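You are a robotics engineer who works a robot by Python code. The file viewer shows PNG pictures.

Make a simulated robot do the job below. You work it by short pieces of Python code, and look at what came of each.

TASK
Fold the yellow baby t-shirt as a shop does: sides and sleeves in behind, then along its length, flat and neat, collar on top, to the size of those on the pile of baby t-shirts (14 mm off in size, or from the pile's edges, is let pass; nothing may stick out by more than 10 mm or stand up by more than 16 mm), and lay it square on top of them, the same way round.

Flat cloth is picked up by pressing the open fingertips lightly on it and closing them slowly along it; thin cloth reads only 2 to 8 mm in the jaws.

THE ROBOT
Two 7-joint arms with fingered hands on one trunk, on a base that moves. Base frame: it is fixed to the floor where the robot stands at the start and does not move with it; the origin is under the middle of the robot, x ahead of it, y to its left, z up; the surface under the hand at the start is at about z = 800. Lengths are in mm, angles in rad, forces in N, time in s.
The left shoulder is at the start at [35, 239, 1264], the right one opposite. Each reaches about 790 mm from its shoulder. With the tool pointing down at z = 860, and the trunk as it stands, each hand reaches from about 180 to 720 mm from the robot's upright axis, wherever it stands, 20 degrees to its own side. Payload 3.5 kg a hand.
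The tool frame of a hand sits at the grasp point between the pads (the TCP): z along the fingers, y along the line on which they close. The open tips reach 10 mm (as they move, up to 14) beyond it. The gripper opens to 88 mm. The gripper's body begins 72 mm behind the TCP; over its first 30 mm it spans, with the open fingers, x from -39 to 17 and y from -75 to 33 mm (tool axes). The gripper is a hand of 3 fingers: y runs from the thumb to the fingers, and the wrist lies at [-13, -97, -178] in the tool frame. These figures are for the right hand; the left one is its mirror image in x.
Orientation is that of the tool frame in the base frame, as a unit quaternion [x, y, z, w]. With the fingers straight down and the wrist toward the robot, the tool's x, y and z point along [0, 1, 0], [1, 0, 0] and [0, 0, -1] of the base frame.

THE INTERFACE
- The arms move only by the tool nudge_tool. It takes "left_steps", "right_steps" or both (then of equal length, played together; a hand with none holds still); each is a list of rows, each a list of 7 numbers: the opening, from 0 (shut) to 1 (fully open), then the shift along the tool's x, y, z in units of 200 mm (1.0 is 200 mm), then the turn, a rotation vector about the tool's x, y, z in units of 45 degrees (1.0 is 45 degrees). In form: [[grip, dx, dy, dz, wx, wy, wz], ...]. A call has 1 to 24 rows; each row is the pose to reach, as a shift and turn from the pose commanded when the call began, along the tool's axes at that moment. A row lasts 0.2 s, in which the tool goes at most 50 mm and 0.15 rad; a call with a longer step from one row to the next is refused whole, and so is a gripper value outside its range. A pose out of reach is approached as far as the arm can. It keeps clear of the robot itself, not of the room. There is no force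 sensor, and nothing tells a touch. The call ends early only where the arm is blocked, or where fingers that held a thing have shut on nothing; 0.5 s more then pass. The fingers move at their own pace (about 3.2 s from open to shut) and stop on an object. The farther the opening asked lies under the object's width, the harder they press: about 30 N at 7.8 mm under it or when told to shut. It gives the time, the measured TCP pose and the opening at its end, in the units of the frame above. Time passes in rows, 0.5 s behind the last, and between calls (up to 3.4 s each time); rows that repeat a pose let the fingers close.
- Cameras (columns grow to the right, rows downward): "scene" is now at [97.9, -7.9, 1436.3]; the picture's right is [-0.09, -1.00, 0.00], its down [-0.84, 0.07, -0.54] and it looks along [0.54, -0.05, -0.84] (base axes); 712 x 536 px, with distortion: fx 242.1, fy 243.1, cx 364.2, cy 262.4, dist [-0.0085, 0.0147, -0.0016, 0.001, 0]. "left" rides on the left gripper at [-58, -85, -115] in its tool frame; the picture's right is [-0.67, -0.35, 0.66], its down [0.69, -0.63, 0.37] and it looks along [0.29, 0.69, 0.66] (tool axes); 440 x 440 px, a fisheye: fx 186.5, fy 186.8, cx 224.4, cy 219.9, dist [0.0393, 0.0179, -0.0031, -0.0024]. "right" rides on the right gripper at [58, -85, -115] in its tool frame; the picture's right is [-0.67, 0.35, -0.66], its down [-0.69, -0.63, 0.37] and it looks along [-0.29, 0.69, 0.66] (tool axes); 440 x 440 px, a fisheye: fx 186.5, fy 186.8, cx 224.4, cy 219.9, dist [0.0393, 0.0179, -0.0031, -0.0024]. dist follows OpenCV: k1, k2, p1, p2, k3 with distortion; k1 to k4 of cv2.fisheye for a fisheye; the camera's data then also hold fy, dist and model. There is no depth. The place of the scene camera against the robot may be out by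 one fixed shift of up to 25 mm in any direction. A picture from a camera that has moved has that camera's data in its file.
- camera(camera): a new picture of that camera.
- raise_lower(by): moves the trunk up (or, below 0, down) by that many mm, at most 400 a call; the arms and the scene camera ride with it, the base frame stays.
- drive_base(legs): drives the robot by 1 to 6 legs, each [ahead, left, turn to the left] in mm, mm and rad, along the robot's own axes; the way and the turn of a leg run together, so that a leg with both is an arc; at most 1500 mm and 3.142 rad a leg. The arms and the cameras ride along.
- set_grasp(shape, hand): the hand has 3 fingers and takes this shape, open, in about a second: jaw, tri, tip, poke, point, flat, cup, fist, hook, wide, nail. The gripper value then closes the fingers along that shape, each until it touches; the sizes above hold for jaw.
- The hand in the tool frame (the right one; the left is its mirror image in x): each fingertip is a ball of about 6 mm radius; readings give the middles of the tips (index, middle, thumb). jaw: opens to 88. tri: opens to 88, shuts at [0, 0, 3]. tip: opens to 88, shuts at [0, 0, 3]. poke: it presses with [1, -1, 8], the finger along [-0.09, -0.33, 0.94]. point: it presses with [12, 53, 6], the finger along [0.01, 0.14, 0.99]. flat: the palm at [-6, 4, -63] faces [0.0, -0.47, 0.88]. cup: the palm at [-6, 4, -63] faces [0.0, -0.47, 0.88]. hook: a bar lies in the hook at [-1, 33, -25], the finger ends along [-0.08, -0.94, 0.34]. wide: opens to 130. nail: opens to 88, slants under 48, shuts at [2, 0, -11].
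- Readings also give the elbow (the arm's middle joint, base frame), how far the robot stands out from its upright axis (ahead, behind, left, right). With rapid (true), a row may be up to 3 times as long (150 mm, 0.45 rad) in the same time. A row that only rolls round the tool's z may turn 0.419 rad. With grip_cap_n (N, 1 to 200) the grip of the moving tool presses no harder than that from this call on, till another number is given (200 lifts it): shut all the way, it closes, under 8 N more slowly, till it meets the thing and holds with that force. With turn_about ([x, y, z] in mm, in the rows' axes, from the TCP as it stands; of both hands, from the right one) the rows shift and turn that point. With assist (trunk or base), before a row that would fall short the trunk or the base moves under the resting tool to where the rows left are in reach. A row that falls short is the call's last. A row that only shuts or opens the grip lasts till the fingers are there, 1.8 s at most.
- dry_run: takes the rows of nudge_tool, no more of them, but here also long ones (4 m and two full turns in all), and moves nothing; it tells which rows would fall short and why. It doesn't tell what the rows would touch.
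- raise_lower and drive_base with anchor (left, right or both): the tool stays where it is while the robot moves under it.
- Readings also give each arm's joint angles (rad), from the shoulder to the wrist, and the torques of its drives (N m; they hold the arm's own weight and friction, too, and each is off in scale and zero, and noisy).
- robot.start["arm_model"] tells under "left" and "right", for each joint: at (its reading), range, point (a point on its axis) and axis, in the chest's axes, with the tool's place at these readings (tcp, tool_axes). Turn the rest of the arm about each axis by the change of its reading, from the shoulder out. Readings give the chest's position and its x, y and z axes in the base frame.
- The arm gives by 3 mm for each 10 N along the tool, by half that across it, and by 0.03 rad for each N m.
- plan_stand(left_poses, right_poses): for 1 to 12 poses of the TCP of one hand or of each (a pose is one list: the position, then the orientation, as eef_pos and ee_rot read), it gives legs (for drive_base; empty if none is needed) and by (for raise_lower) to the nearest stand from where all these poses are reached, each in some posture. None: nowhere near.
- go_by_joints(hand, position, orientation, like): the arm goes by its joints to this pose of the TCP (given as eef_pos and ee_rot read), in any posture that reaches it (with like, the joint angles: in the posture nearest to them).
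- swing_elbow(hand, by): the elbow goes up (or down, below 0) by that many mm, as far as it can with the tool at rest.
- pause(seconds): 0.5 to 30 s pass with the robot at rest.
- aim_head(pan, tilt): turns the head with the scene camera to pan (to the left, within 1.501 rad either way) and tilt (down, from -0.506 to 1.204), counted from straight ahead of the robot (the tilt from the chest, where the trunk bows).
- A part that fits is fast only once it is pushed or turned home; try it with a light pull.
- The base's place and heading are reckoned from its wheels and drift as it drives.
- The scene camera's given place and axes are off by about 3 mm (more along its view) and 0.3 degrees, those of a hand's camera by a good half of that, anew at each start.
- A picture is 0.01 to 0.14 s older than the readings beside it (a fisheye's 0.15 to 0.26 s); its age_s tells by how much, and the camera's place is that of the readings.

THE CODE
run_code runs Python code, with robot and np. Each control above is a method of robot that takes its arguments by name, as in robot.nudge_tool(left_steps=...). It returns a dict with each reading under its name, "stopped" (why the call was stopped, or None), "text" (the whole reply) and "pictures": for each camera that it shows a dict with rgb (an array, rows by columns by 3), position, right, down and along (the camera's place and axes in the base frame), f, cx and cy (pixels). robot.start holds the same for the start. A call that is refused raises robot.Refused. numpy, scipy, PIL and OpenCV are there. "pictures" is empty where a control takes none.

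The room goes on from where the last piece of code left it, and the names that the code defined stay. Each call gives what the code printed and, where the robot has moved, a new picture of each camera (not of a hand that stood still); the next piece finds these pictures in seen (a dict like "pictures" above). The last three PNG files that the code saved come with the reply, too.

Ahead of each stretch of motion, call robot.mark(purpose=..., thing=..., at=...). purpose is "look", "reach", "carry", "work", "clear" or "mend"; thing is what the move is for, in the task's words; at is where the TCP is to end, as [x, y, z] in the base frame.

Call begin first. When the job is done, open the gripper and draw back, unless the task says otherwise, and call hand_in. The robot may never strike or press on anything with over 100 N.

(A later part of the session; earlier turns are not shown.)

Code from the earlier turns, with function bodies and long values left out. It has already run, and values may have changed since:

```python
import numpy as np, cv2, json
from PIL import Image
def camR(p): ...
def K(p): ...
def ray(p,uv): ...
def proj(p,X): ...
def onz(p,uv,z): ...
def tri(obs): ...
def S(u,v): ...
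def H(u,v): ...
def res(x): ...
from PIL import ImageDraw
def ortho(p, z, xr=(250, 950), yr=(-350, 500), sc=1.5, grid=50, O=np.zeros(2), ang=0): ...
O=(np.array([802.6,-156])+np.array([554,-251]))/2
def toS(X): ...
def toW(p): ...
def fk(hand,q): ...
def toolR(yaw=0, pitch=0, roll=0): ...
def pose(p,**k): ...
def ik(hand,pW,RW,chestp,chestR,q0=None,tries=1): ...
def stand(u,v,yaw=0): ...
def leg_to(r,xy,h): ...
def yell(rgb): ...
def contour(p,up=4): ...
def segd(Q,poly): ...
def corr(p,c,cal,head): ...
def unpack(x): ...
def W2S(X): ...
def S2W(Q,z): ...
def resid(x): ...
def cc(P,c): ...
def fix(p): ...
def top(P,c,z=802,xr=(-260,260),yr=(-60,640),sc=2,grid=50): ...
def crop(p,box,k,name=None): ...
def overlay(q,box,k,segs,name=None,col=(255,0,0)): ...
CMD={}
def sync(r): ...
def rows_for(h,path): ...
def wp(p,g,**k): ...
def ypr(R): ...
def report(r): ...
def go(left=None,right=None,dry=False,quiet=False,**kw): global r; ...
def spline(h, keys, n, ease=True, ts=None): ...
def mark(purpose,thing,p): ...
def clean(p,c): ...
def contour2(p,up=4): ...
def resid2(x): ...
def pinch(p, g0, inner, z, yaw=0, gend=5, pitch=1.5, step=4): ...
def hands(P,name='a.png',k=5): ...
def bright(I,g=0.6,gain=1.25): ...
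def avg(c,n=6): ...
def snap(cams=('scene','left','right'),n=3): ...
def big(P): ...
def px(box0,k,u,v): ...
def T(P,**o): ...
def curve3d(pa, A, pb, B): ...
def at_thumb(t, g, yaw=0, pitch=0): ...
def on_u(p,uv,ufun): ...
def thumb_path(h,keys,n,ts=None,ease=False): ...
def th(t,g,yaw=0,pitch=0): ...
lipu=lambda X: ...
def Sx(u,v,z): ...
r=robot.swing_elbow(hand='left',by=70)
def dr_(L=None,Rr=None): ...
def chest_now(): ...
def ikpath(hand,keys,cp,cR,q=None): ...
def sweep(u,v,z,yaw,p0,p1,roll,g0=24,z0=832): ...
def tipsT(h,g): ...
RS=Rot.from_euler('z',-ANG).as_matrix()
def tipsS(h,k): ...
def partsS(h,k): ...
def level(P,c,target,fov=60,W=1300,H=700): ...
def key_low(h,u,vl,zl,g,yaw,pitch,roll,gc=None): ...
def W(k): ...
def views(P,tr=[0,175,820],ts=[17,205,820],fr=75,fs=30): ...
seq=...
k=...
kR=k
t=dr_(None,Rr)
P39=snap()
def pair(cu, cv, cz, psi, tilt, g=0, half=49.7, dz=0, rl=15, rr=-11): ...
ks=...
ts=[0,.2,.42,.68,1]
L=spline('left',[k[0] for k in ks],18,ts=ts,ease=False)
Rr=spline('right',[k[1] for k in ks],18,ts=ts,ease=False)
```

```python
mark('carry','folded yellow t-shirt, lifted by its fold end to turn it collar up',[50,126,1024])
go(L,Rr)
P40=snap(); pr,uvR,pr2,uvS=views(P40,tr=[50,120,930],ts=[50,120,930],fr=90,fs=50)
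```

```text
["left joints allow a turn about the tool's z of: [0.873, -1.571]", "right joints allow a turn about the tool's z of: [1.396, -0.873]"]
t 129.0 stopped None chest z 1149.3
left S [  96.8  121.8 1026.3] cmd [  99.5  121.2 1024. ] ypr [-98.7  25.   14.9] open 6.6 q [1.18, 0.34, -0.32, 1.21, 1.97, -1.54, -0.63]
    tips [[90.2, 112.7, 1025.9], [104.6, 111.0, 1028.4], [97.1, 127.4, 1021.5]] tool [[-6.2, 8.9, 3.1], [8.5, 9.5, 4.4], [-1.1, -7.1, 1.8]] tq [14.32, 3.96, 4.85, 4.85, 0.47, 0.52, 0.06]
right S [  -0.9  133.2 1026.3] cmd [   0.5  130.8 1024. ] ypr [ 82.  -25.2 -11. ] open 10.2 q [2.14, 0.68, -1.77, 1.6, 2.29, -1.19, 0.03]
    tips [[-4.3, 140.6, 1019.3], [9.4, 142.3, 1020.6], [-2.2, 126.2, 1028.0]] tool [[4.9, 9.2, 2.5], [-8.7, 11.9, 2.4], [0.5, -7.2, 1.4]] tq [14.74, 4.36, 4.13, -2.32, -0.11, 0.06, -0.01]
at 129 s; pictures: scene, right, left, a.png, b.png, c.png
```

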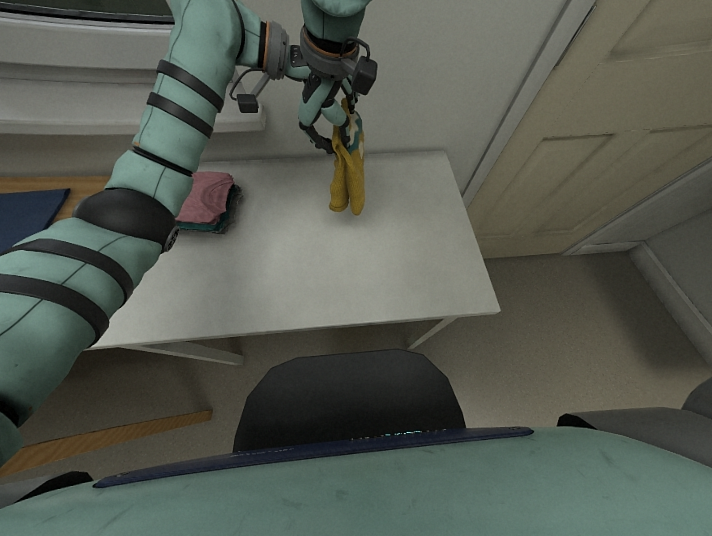

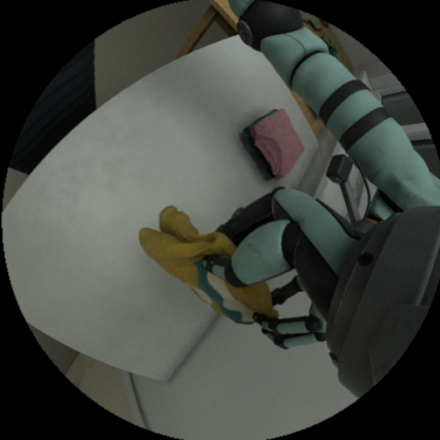

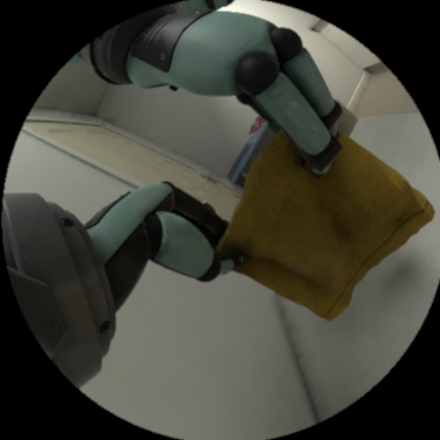

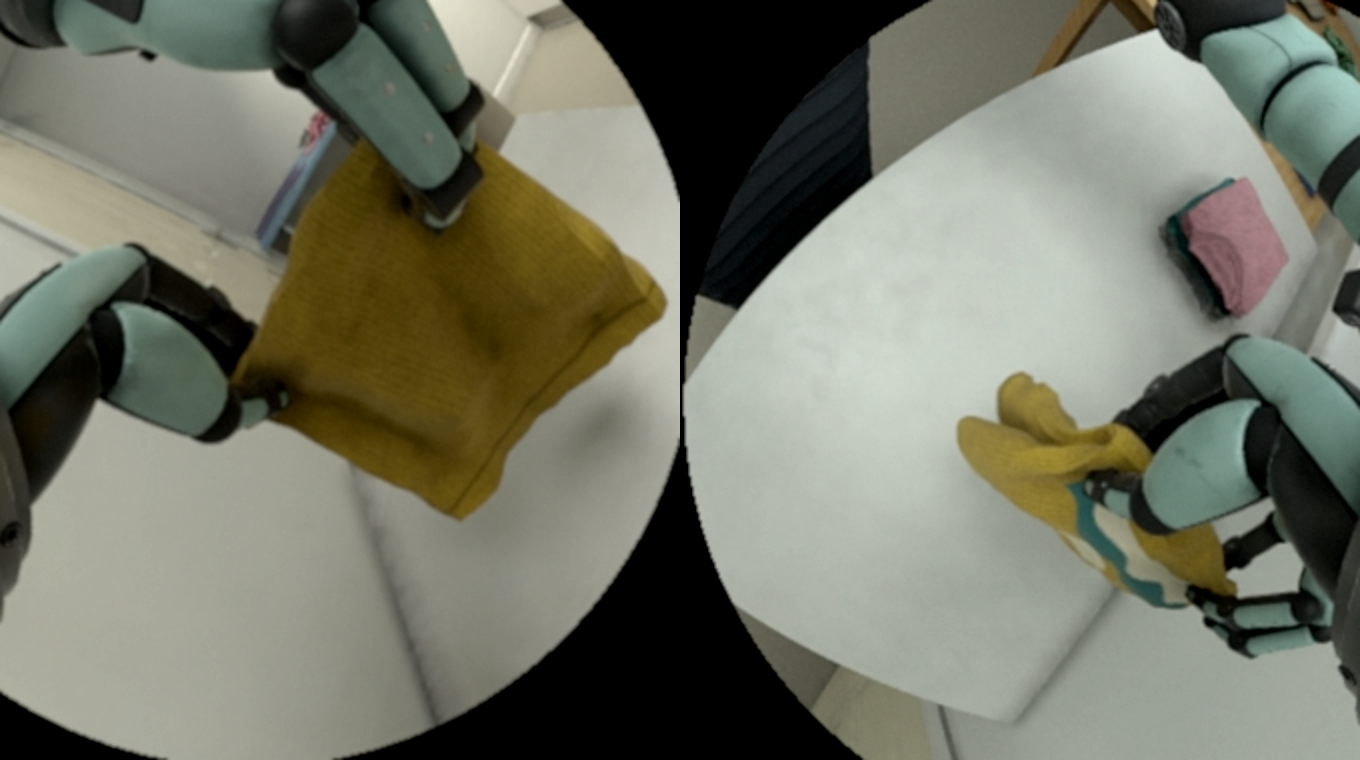

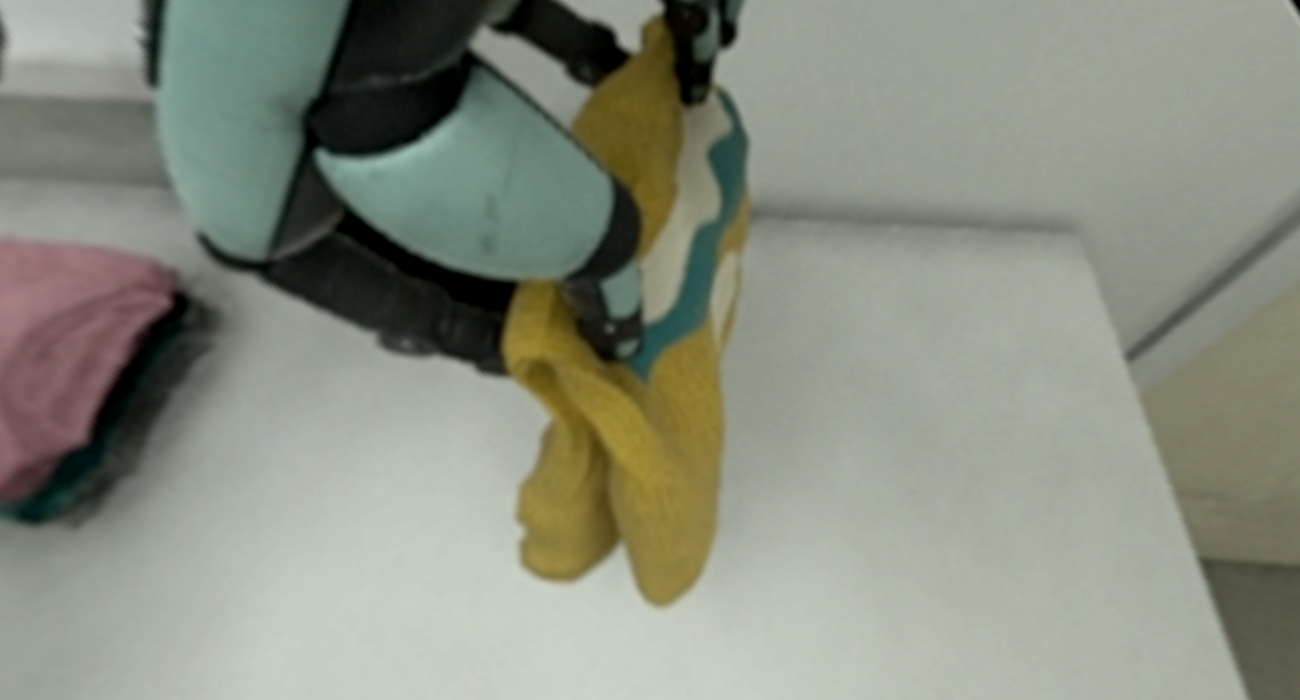

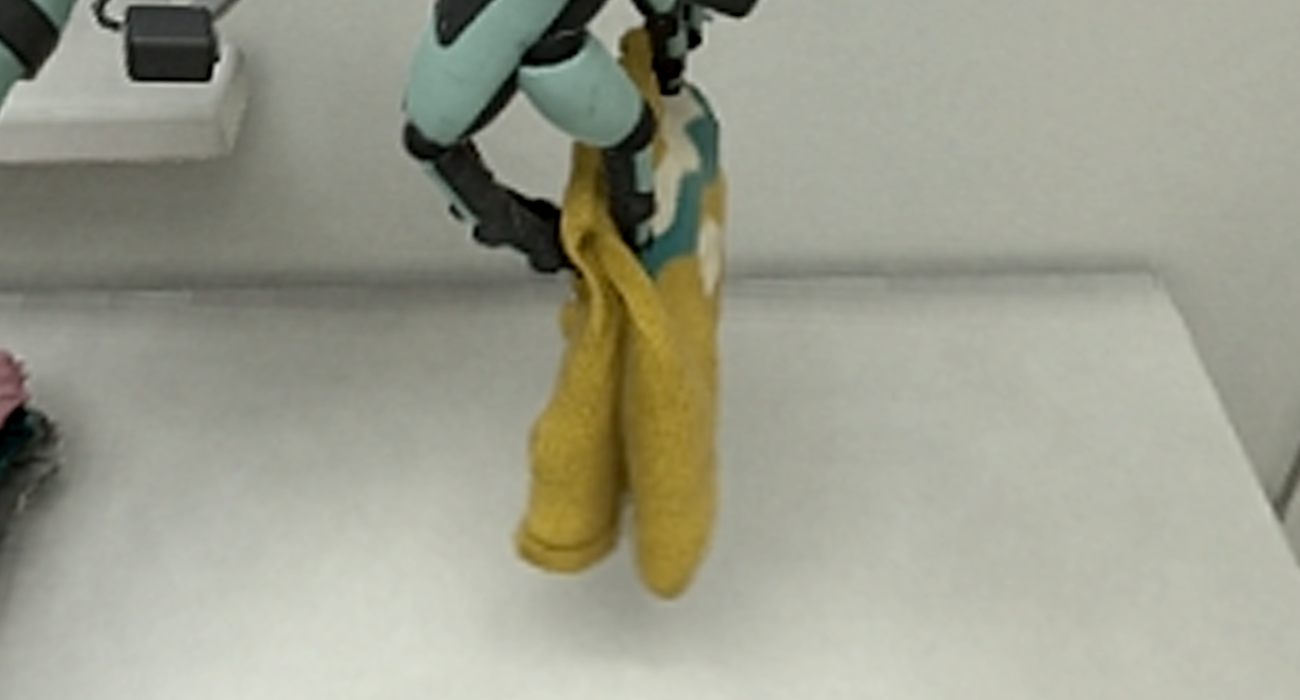

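```python
print('hem near',T(P40,right=uvR[578,560],scene=uvS[570,562],left=px((100,60),2,662,302)))
print('hem near2',T(P40,scene=uvS[545,517],left=px((100,60),2,666,300)))
print('shoulder near',T(P40,right=uvR[603,662],scene=uvS[596,670]))
print('hem far',T(P40,scene=uvS[325,563],left=px((100,60),2,460,519)))
print('near fold corner',T(P40,right=uvR[345,508],scene=uvS[235,566]))
print('far fold corner',T(P40,right=uvR[17,657],scene=uvS[30,636]))
A=top(P40,'right',z=843,xr=(-50,220),yr=(370,630),sc=2.5,grid=20); B=top(P40,'scene',z=843,xr=(-50,220),yr=(370,630),sc=2.5,grid=20)
Image.fromarray(np.asarray(bright(Image.fromarray(np.hstack([np.asarray(A),np.asarray(B)])),.75,1.3))).save('a.png')
I,pr3,uvL=level(P40,'left',[50,135,940],fov=100,W=1100,H=900); Image.fromarray(np.asarray(bright(I,.7,1.7))).save('b.png')
```

```text
hem near (array([-30. , 154.2, 889.3]), [array([ 3. , -0.6]), array([0.2, 2. ]), array([-3.3, -1.5])])
hem near2 (array([-26.2, 169.1, 906.4]), [array([ 0.4, -0.3]), array([1.1, 0.1])])
shoulder near (array([-40.1, 112.6, 891.8]), [array([ 1.3, -1.5]), array([ 1.3, -0. ])])
hem far (array([111.9, 152.9, 896.5]), [array([ 1.3, -2.4]), array([5.7, 0.9])])
near fold corner (array([ -14.2,  147.2, 1035.9]), [array([ 0.2, -0.1]), array([0.1, 0.1])])
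far fold corner (array([ 122.9,  122.7, 1027.5]), [array([ 0.8, -0.1]), array([0.4, 0.5])])
at 129 s; pictures: a.png, b.png
```

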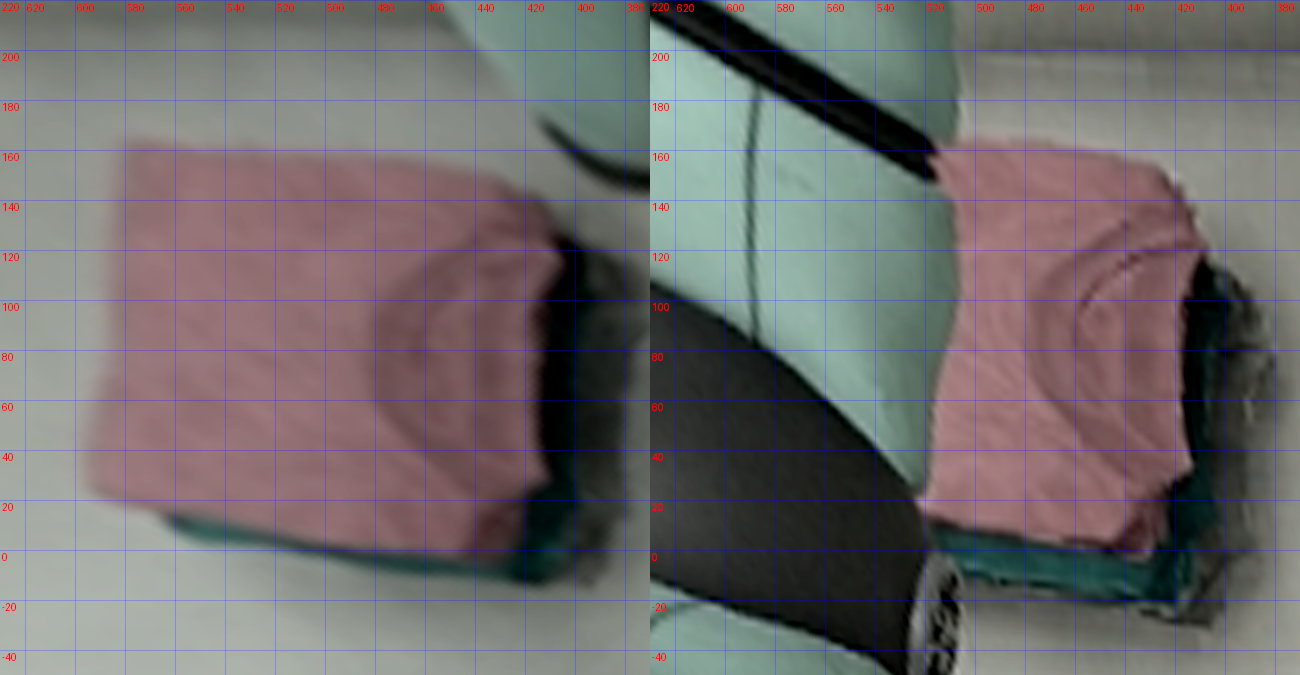

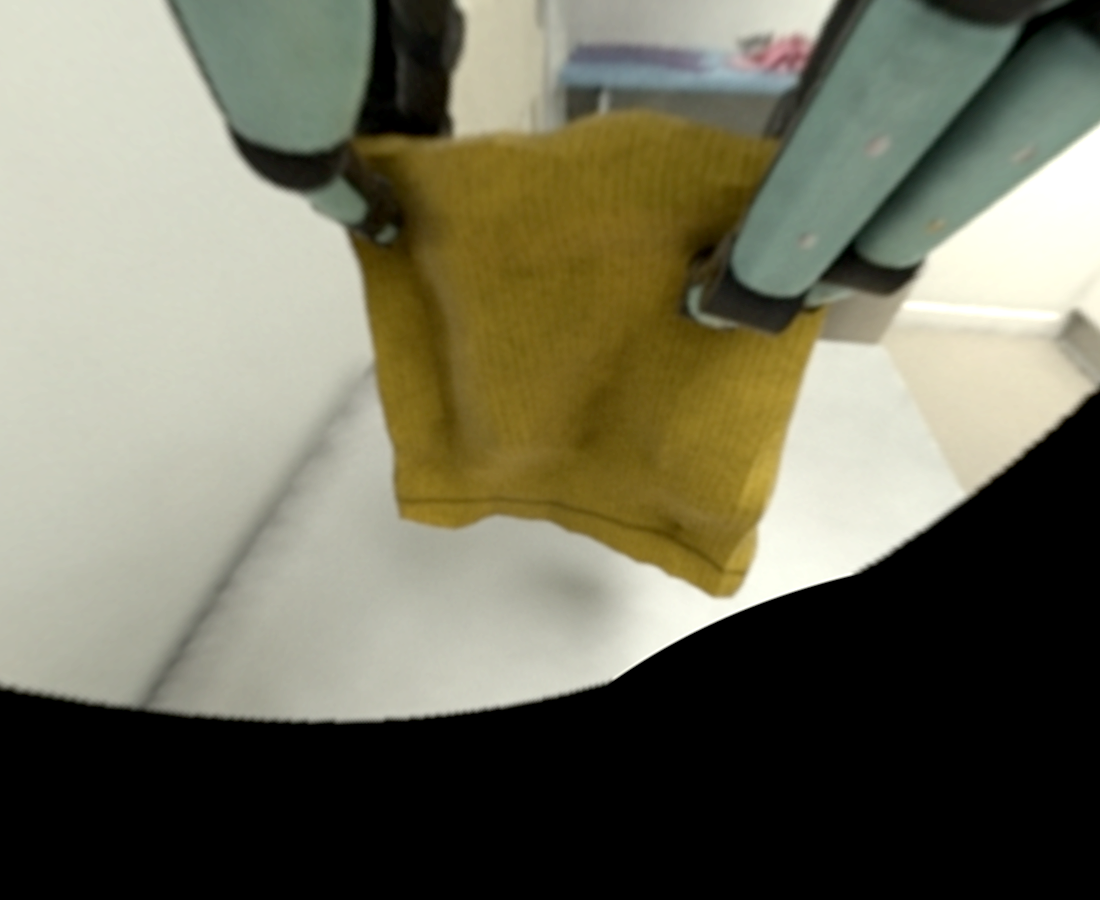

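```python
def plane_view(P,c,o,ex,ey,xr,yr,sc=3,grid=20):
    p=fix(cc(P,c)); xs=np.arange(xr[0],xr[1],1/sc); ys=np.arange(yr[0],yr[1],1/sc)
    X,Y=np.meshgrid(xs,ys); S=np.array(o)+X[...,None]*np.array(ex)+Y[...,None]*np.array(ey)
    Wd=S.reshape(-1,3)@RS+np.r_[O,0]
    uv=proj(p,Wd).reshape(len(ys),len(xs),2).astype(np.float32)
    I=Image.fromarray(np.asarray(bright(Image.fromarray(cv2.remap(p['rgb'],uv[...,0],uv[...,1],cv2.INTER_CUBIC)),.7,1.6))); d=ImageDraw.Draw(I,'RGBA')
    for x in range(int(np.ceil(xr[0]/grid))*grid,int(xr[1]),grid): d.line([((x-xr[0])*sc,0),((x-xr[0])*sc,I.height)],fill=(0,0,255,70)); d.text(((x-xr[0])*sc+2,2),str(x),fill=(255,0,0,255))
    for y in range(int(np.ceil(yr[0]/grid))*grid,int(yr[1]),grid): d.line([(0,(y-yr[0])*sc),(I.width,(y-yr[0])*sc)],fill=(0,0,255,70)); d.text((2,(y-yr[0])*sc+1),str(y),fill=(255,0,0,255))
    return I
print(toW([10,20,30]),np.array([10,20,30])@RS+np.r_[O,0],toS(cc(P40,'left')['position']))
a=np.radians(-5.5); ex=np.array([np.cos(a),np.sin(a),0]); n=np.array([-np.sin(a),np.cos(a),0])
ims=[]
for off in (20,35):
    ey=np.array([0,0,-135.])+n*off; ey/=np.linalg.norm(ey)
    ims.append(np.asarray(plane_view(P40,'left',[49,128,1024],ex,ey,(-120,110),(-50,180))))
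Image.fromarray(np.hstack(ims)).save('a.png')
```

```text
[ 680.5 -181.2   30. ] [ 680.5 -181.2   30. ] [  32.2  253.  1075.4]
at 129 s; pictures: a.png
```

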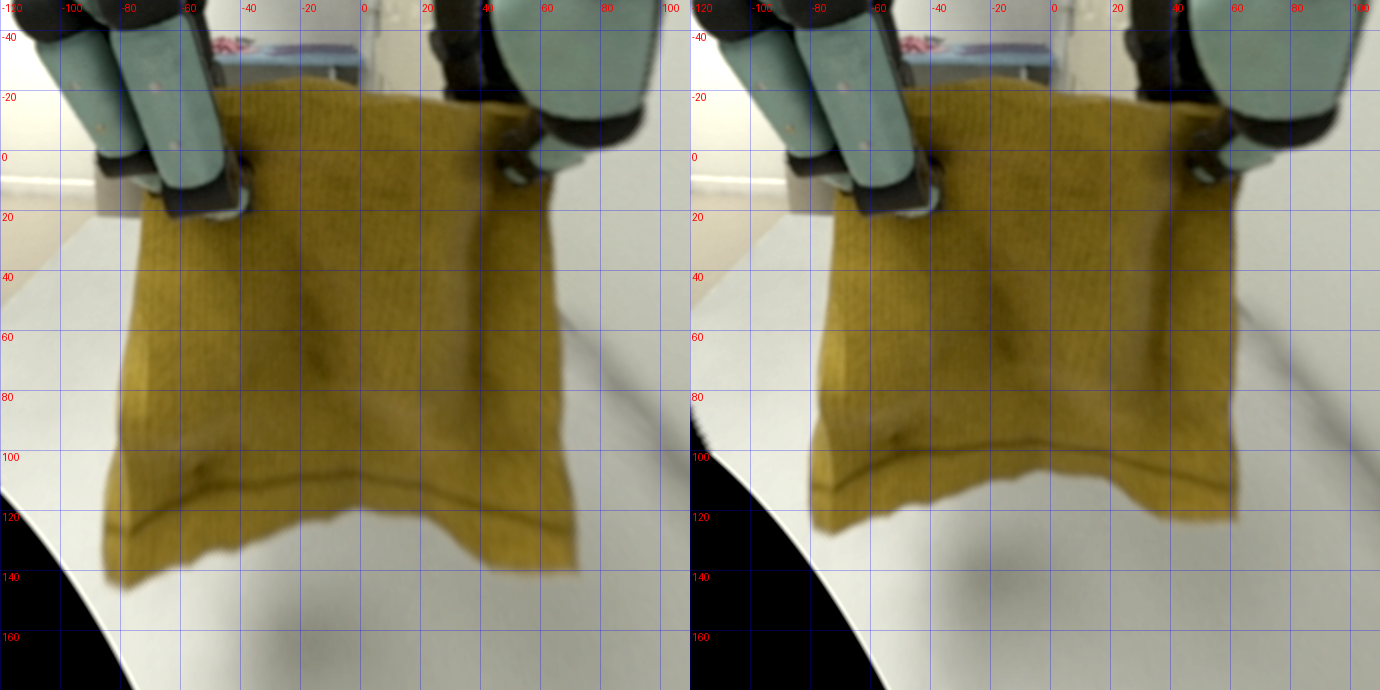

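```python
leg=leg_to(r,toW([-478,400]),0.366); print(leg)
mark('carry','folded yellow t-shirt to the pile',[65,381,1024])
r=robot.drive_base(legs=[leg]); print(r['text'][-900:]); 
old={h:[CMD[h][0].copy(),CMD[h][1].copy(),CMD[h][2]] for h in CMD}
sync(r); report(r); print(toS(np.r_[r['robot x, y, heading'][:2],0]))
P41=snap(); big(P41)
A=top(P41,'scene',z=843,xr=(-50,220),yr=(340,630),sc=2.3,grid=20); B=top(P41,'right',z=843,xr=(-50,220),yr=(340,630),sc=2.3,grid=20)
Image.fromarray(np.asarray(bright(Image.fromarray(np.hstack([np.asarray(A),np.asarray(B)])),.75,1.3))).save('b.png')
```

```text
[15.748909959114428, 254.69407464115778, 0.0]
jaw
left_fingertips: [[-6.2, 8.9, 3.1], [8.5, 9.5, 4.4], [-1.1, -7.1, 1.8]]
left_joint angles: [1.185, 0.344, -0.325, 1.211, 1.974, -1.545, -0.628]
left_joint torques: [14.62, 4.01, 4.92, 4.8, 0.51, 0.5, 0.0]
left_elbow: [317.0, 378.0, 1032.0]
right_eef_pos: [553.4, 168.5, 1025.7]
right_ee_rot: [-0.13, 0.963, -0.205, 0.117]
right_opening: 10.2
right_shape: jaw
right_fingertips: [[4.9, 9.2, 2.5], [-8.7, 11.9, 2.4], [0.5, -7.2, 1.4]]
right_joint angles: [2.14, 0.686, -1.772, 1.607, 2.285, -1.187, 0.033]
right_joint torques: [14.82, 4.87, 4.2, -2.11, -0.09, 0.05, -0.02]
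right_elbow: [501.0, -126.0, 1306.0]
trunk travel left (down, up): [-226.0, 228.0]
robot x, y, heading: [86.1, 3.8, 0.363]
stands out: [640.0, 240.0, 340.0, 340.0]
chest position: [102.4, 12.3, 1149.3]
chest axes: [[0.926, 0.3497, -0.1424], [-0.3534, 0.9355, -0.0004], [0.1331, 0.0507, 0.9898]]
head pan, tilt: [-0.087, 0.962]
t 131.7 stopped None chest z 1149.3
left S [ 114.4  381.1 1026.4] cmd [ 114.4  381.1 1026.4] ypr [-98.6  25.   15. ] open 6.6 q [1.18, 0.34, -0.32, 1.21, 1.97, -1.54, -0.63]
    tips [[107.7, 371.9, 1026.0], [122.2, 370.3, 1028.6], [114.6, 386.7, 1021.6]] tool [[-6.2, 8.9, 3.1], [8.5, 9.5, 4.4], [-1.1, -7.1, 1.8]] tq [14.62, 4.01, 4.92, 4.8, 0.51, 0.5, 0.0]
right S [  16.   392.1 1025.7] cmd [  16.   392.1 1025.7] ypr [ 82.  -25.2 -11. ] open 10.2 q [2.14, 0.69, -1.77, 1.61, 2.28, -1.19, 0.03]
    tips [[12.7, 399.5, 1018.7], [26.4, 401.2, 1020.0], [14.8, 385.0, 1027.4]] tool [[4.9, 9.2, 2.5], [-8.7, 11.9, 2.4], [0.5, -7.2, 1.4]] tq [14.82, 4.87, 4.2, -2.11, -0.09, 0.05, -0.02]
[-479.3  404.9    0. ]
at 132 s; pictures: scene, right, left, a.png, b.png
```

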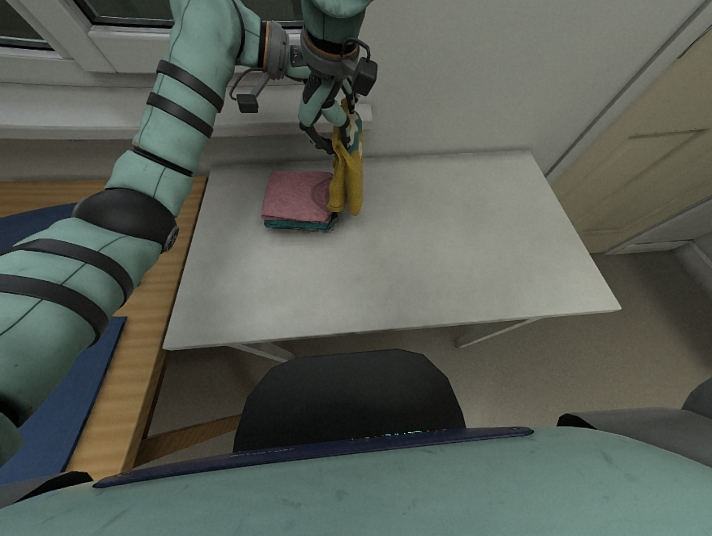

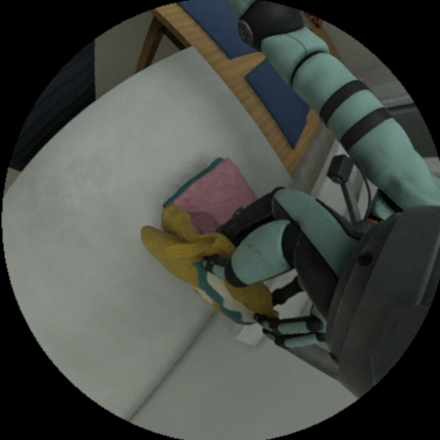

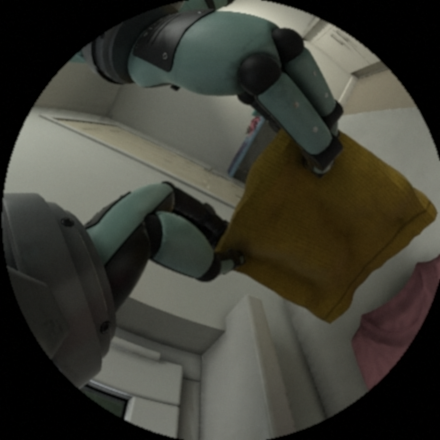

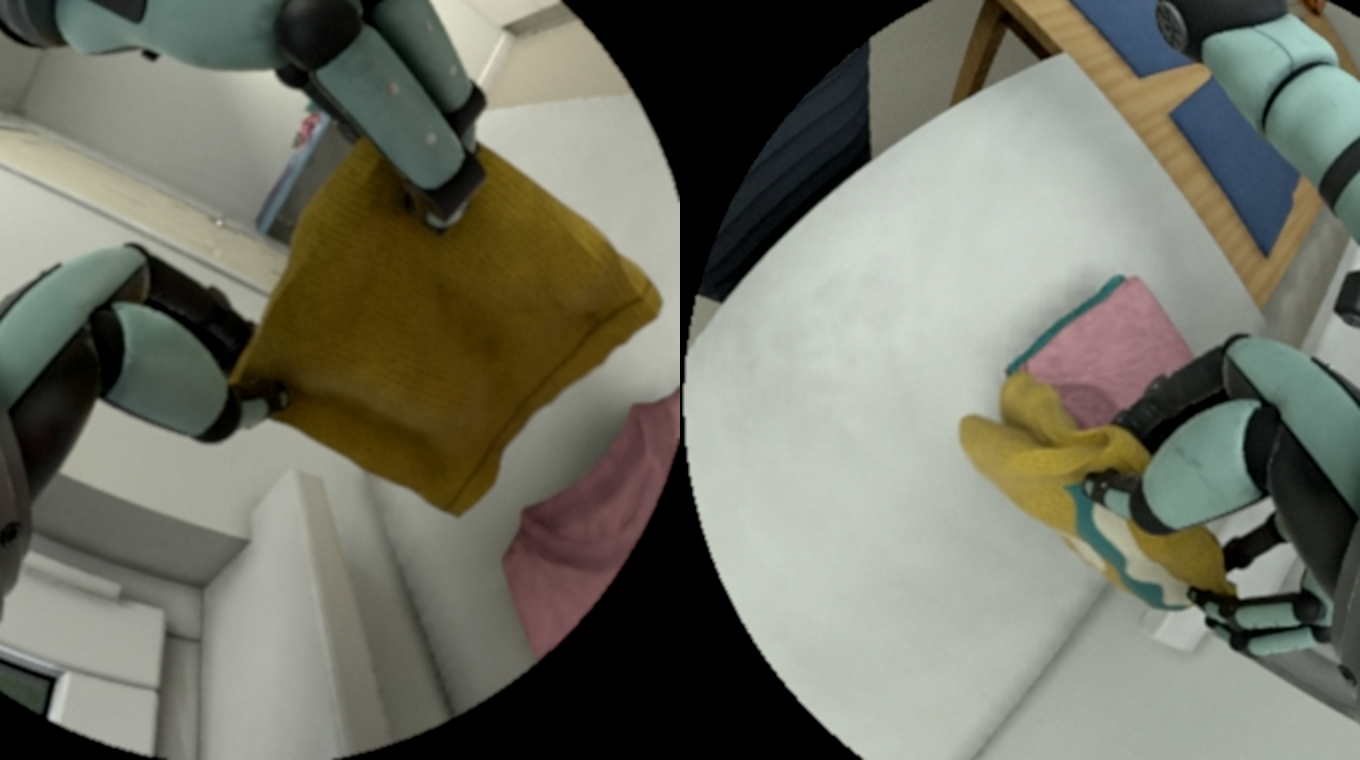

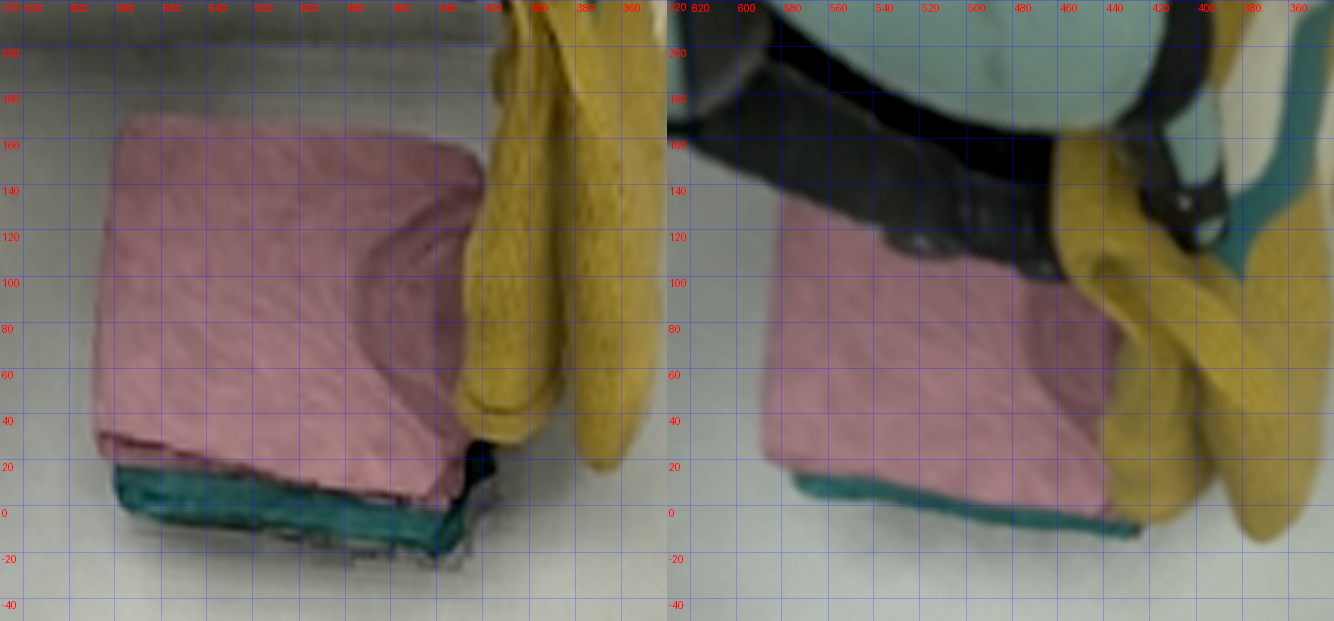

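```python
leg=leg_to(r,toW([-472,495]),r['robot x, y, heading'][2]); print(leg)
mark('carry','folded yellow t-shirt to the pile (base steps under the held shirt)',[65,386,1026])
r=robot.drive_base(legs=[leg],anchor='both'); print([l for l in r['text'].split('\n') if not l.startswith(('left_','right_'))])
sync(r); CMD['left'][2]=0; CMD['right'][2]=0
report(r); print(toS(np.r_[r['robot x, y, heading'][:2],0]))
P42=snap(); big(P42)
A=top(P42,'scene',z=843,xr=(-50,220),yr=(340,630),sc=2.3,grid=20); B=top(P42,'right',z=843,xr=(-50,220),yr=(340,630),sc=2.3,grid=20)
Image.fromarray(np.asarray(bright(Image.fromarray(np.hstack([np.asarray(A),np.asarray(B)])),.75,1.3))).save('b.png')
```

```text
[7.124307396787614, 90.09194819665663, 0.0]
['time_s: 134.7', 'trunk travel left (down, up): [-226.0, 228.0]', 'robot x, y, heading: [62.8, 92.4, 0.362]', 'stands out: [630.0, 230.0, 300.0, 420.0]', 'chest position: [77.1, 98.2, 1149.2]', 'chest axes: [[0.926, 0.3496, -0.1424], [-0.3531, 0.9356, 0.0006], [0.1334, 0.0497, 0.9898]]', 'head pan, tilt: [-0.087, 0.962]']
t 134.7 stopped None chest z 1149.2
left S [ 113.8  380.  1026.2] cmd [ 113.8  380.  1026.2] ypr [-98.6  25.   14.9] open 6.6 q [1.28, 0.18, -0.39, 1.09, 1.82, -1.4, -0.64]
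    tips [[107.1, 370.9, 1025.8], [121.6, 369.3, 1028.4], [114.0, 385.6, 1021.4]] tool [[-6.2, 8.9, 3.1], [8.5, 9.5, 4.4], [-1.1, -7.1, 1.8]] tq [15.1, 3.0, 4.81, 4.88, 0.49, 0.5, 0.03]
right S [  15.7  390.9 1025.7] cmd [  15.7  390.9 1025.7] ypr [ 82.1 -25.2 -10.9] open 10.2 q [2.1, 0.96, -1.78, 1.81, 2.23, -1.2, -0.04]
    tips [[12.3, 398.3, 1018.7], [26.0, 400.1, 1020.0], [14.5, 383.9, 1027.4]] tool [[4.9, 9.2, 2.5], [-8.7, 11.9, 2.4], [0.5, -7.2, 1.4]] tq [13.35, 2.46, 4.47, -2.32, -0.06, 0.04, 0.0]
[-469.4  496.     0. ]
at 135 s; pictures: scene, a.png, b.png
```

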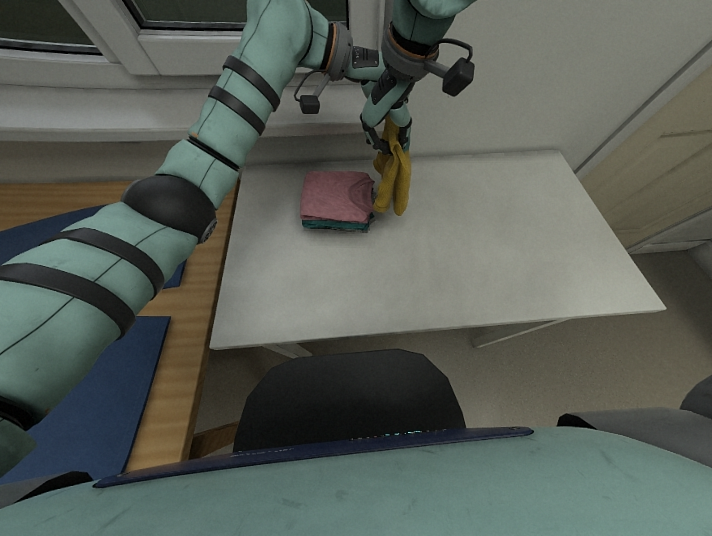

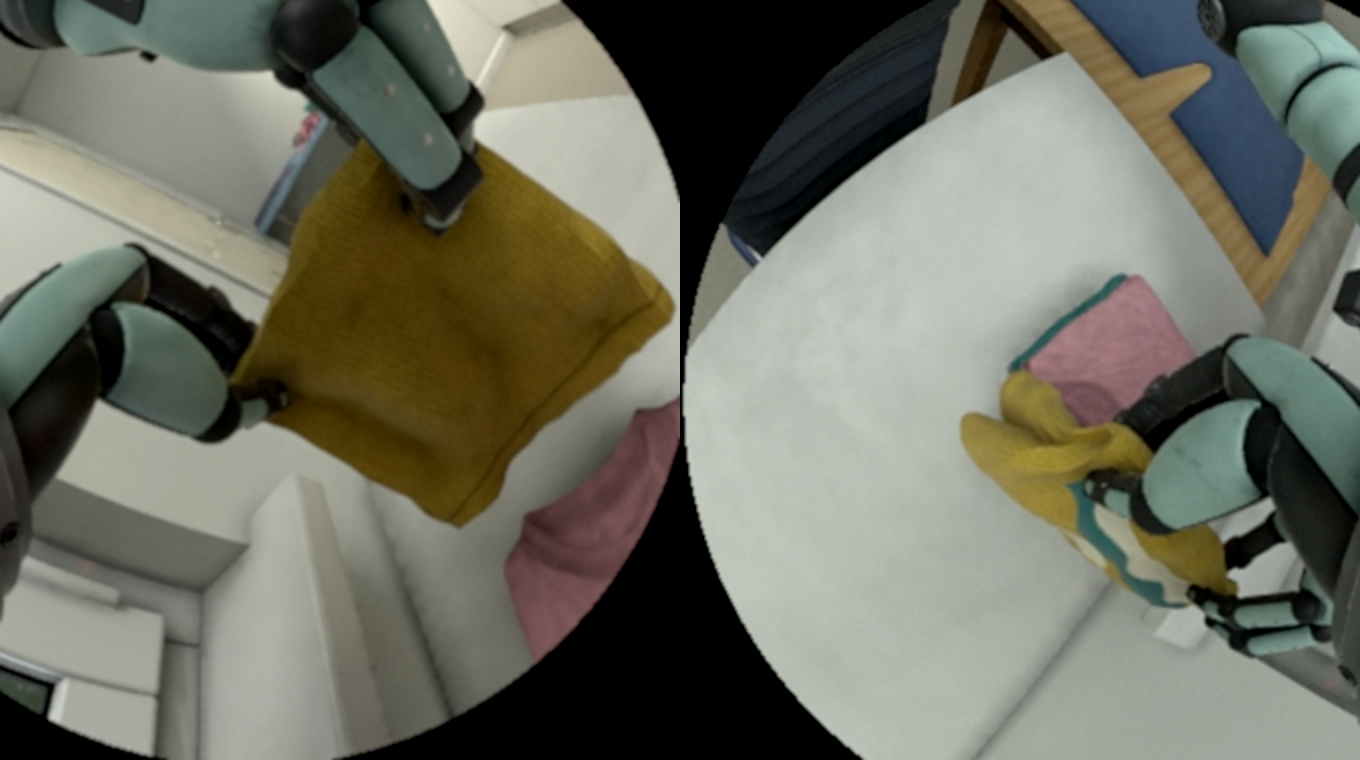

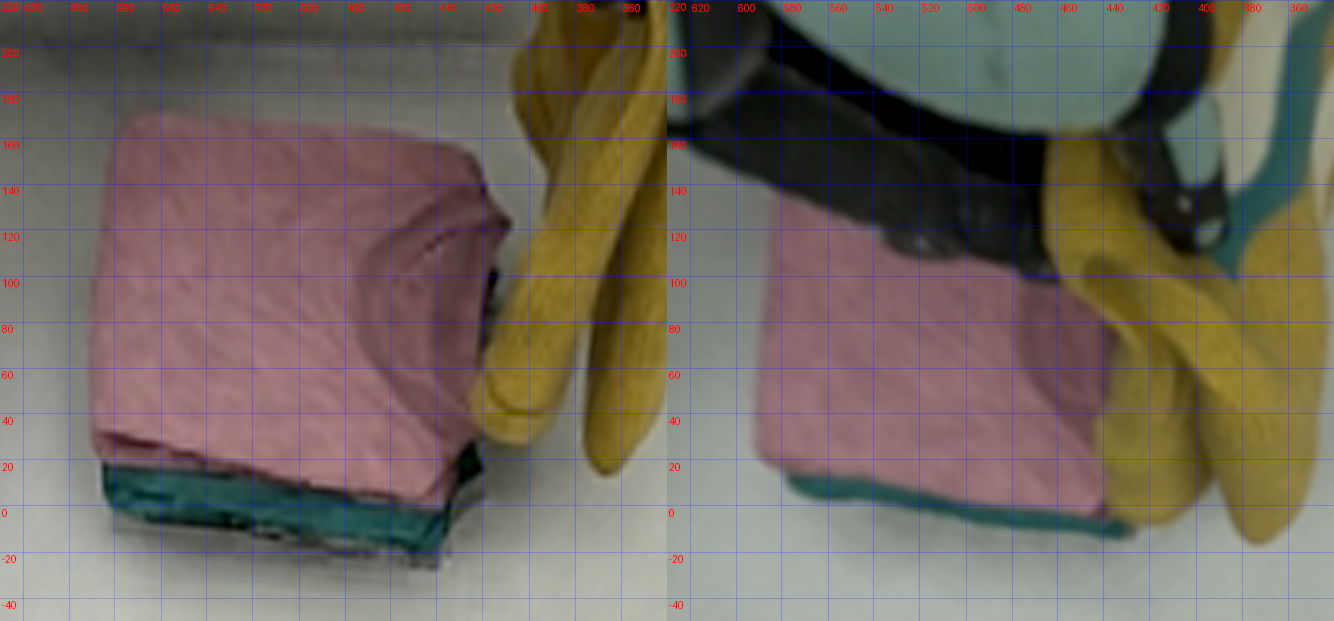

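```python
P42=snap(n=6)
def tops(P,z,cams=('scene','left','right'),xr=(-40,200),yr=(385,615),sc=2.2,grid=20,name='a.png'):
    ims=[np.asarray(bright(top(P,c,z=z,xr=xr,yr=yr,sc=sc,grid=grid),.75,1.35)) for c in cams]
    Image.fromarray(np.hstack(ims)).save(name)
tops(P42,843); tops(P42,850,name='b.png')
for c in P42: print(c,toS(cc(P42,c)['position']))
```

```text
scene [-327.8  479.3 1294.3]
left [  49.4  511.3 1075.3]
right [ -69.6  369.6 1155.8]
at 135 s; pictures: a.png, b.png
```

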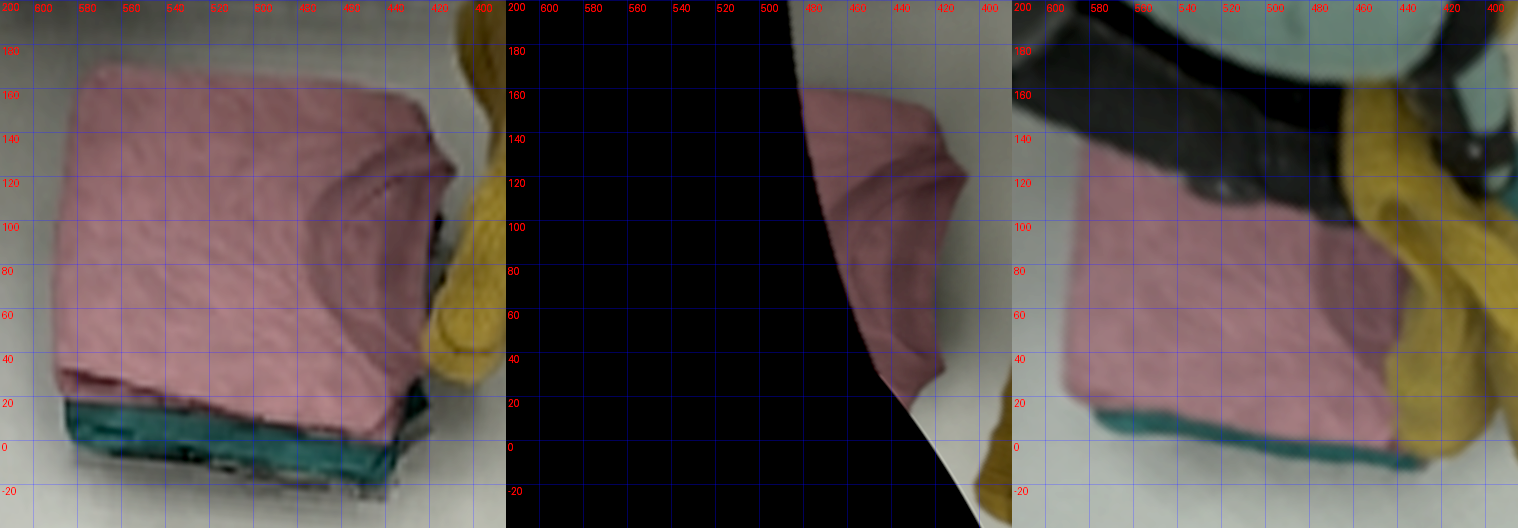

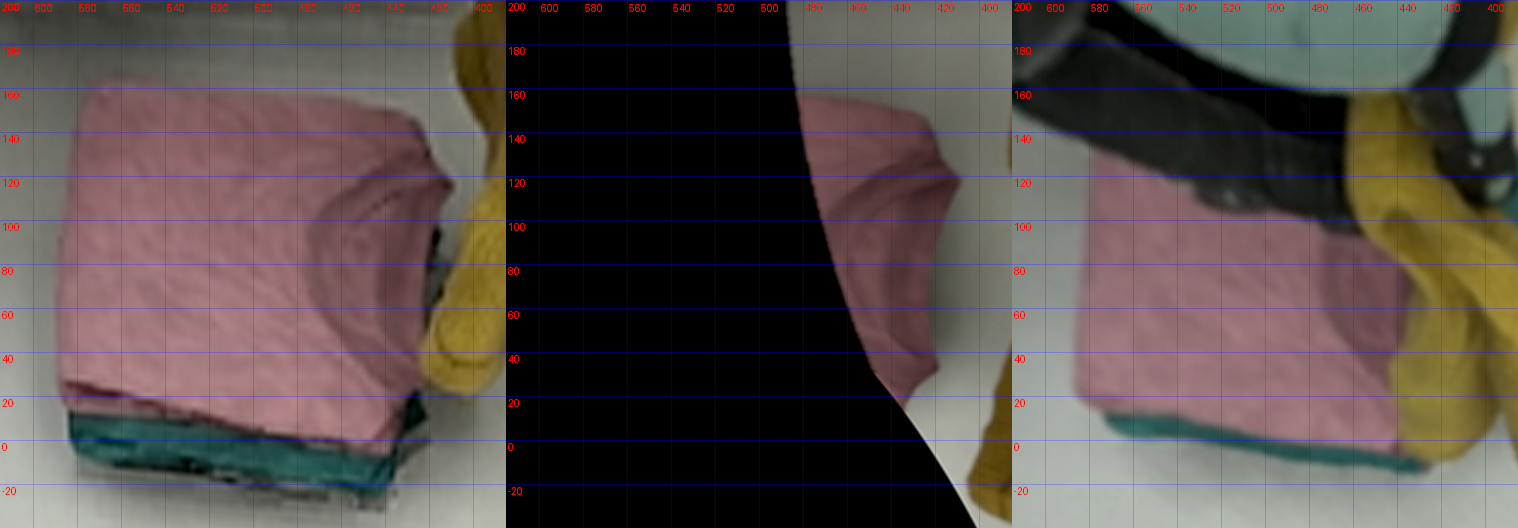

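```python
def pairM(cu,cv,cz,psi,tilt,g=0,half=49.4,dz=0,rl=15,rr=-11):
    e=np.array([np.cos(np.radians(psi)),np.sin(np.radians(psi))])*half
    return (cu+e[0],cv+e[1],cz+dz,g,-92.8+psi,-tilt,rl),(cu-e[0],cv-e[1],cz-dz,g,88+psi,tilt,rr)
ucl=lambda v:74+(v-435)*0.112
ks=[pairM(72,383,1000,-5.5,-32),pairM(78,388,976,-5,-38),pairM(ucl(425)+5,425,968,-4.8,-40),pairM(ucl(468)+4.5,468,954,-4.6,-42),pairM(ucl(503)+4,503,928,-4.6,-44)]
ts=[0,.17,.36,.57,.8,1]
L=spline('left',[k[0] for k in ks],16,ts=ts,ease=False); Rr=spline('right',[k[1] for k in ks],16,ts=ts,ease=False)
for a,b in zip(L,Rr): print(toS(a[0]),ypr(a[1]),toS(b[0]),ypr(b[1]),round(np.linalg.norm(a[0]-b[0]),1),a[2],b[2])
print(dr_(L,Rr))
for tl in (-44,-48,-52):
    ks2=[pairM(ucl(538)+3.5,538,892,-4.6,tl),pairM(ucl(566)+3,566,864,-4.6,tl),pairM(ucl(605)+3,605,868,-4.6,tl,g=22),pairM(ucl(615)+3,615,910,-4.6,tl+8,g=22)]
    mk=lambda k:wp(k[:3],k[3],yaw=k[4],pitch=k[5],roll=k[6])
    print(tl,dr_(L+[mk(k[0]) for k in ks2],Rr+[mk(k[1]) for k in ks2])[:400]); print(partsS('left',ks2[1][0]),tipsS('left',ks2[1][0]).round(1).tolist(),tipsS('right',ks2[1][1]).round(1).tolist())
```

```text
[ 116.7  378.8 1016. ] [-98.5  27.8  15. ] [  18.5  389.  1015.8] [ 82.3 -27.9 -11. ] 98.7 0.0 0.0
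[ 119.4  378.3 1006.5] [-98.4  30.3  15. ] [  21.1  387.9 1006.4] [ 82.4 -30.3 -11. ] 98.8 0.0 0.0
[121.8 378.3 997.5] [-98.3  32.6  15. ] [ 23.5 387.8 997.5] [ 82.5 -32.6 -11. ] 98.8 0.0 0.0
[124.5 379.4 988.2] [-98.1  35.   15. ] [ 26.1 388.7 988.3] [ 82.7 -35.  -11. ] 98.8 0.0 0.0
[126.6 381.5 980.1] [-97.9  37.   15. ] [ 28.2 390.5 980.1] [ 82.9 -37.  -11. ] 98.8 0.0 0.0
[127.2 384.7 975.2] [-97.8  38.2  15. ] [ 28.8 393.2 975.2] [ 83.  -38.2 -11. ] 98.8 0.0 0.0
[127.2 393.4 972.6] [-97.7  38.9  15. ] [ 28.7 401.7 972.6] [ 83.1 -38.9 -11. ] 98.8 0.0 0.0
[127.1 406.3 970.6] [-97.7  39.4  15. ] [ 28.7 414.6 970.6] [ 83.1 -39.4 -11. ] 98.8 0.0 0.0
[127.1 419.5 968.3] [-97.6  39.9  15. ] [ 28.7 427.7 968.3] [ 83.2 -39.9 -11. ] 98.8 0.0 0.0
[127.6 431.1 965.3] [-97.5  40.5  15. ] [ 29.1 439.3 965.3] [ 83.3 -40.5 -11. ] 98.8 0.0 0.0
[128.8 443.  961.9] [-97.5  41.   15. ] [ 30.4 451.  961.9] [ 83.3 -41.  -11. ] 98.8 0.0 0.0
[130.4 454.8 957.9] [-97.4  41.5  15. ] [ 31.9 462.8 957.9] [ 83.4 -41.5 -11. ] 98.8 0.0 0.0
[131.7 466.3 952.9] [-97.4  42.1  15. ] [ 33.2 474.2 952.9] [ 83.4 -42.1 -11. ] 98.8 0.0 0.0
[132.8 477.4 946.2] [-97.4  42.7  15. ] [ 34.3 485.3 946.2] [ 83.4 -42.7 -11. ] 98.8 0.0 0.0
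[133.8 488.4 937.7] [-97.4  43.3  15. ] [ 35.3 496.2 937.7] [ 83.4 -43.3 -11. ] 98.8 0.0 0.0
[134.9 499.  928. ] [-97.4  44.   15. ] [ 36.4 507.  928. ] [ 83.4 -44.  -11. ] 98.8 0.0 0.0
every row is in reach
-44 right hand would fall short: row 19 (row 19: the arm would meet the robot's body; short by 25.0 mm and 0.0 rad; the last pose is in reach with the trunk moved by -150.0 mm; with assist the robot looks for a place from which the rows are in reach)
{'cam': array([ 72., 700., 874.]), 'c1': array([119., 665., 859.]), 'c2': array([174., 668., 869.]), 'c3': array([109., 588., 934.]), 'wrist': array([132., 756., 923.])} [[136.2, 554.8, 864.1], [149.8, 556.1, 867.3], [142.0, 565.3, 857.4]] [[38.4, 571.0, 856.4], [52.2, 571.8, 858.9], [42.1, 563.2, 867.1]]
-48 right hand would fall short: row 19, 20 (row 19: the arm would meet the robot's body; short by 39.0 mm and 0.0 rad; the last pose is in reach with the trunk moved by -150.0 mm; with assist the robot looks for a place from which the rows are in reach)
{'cam': array([ 72., 700., 865.]), 'c1': array([119., 664., 852.]), 'c2': array([174., 668., 862.]), 'c3': array([110., 593., 932.]), 'wrist': array([133., 760., 909.])} [[136.2, 554.8, 864.7], [149.8, 556.3, 867.6], [141.9, 564.8, 857.2]] [[38.4, 570.5, 856.4], [52.2, 571.5, 858.7], [42.2, 563.4, 867.6]]
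-52 left hand would fall short: row 19 (row 19: the arm is stretched; short by 27.0 mm and 0.0 rad; another posture of the arm reaches the last pose; with assist the robot looks for a place from which the rows are in reach) | right hand would fall short: row 18, 19, 20 (row 18: the arm would meet the robot's body; short by 10.0 mm and 0.0 rad; no clear posture reaches the last pose from here; it does 
{'cam': array([ 72., 700., 856.]), 'c1': array([119., 663., 845.]), 'c2': array([174., 668., 854.]), 'c3': array([110., 597., 930.]), 'wrist': array([133., 763., 895.])} [[136.2, 554.9, 865.2], [149.9, 556.6, 867.9], [141.9, 564.3, 857.0]] [[38.3, 569.9, 856.4], [52.1, 571.1, 858.5], [42.2, 563.7, 868.0]]
at 135 s; pictures: scene
```

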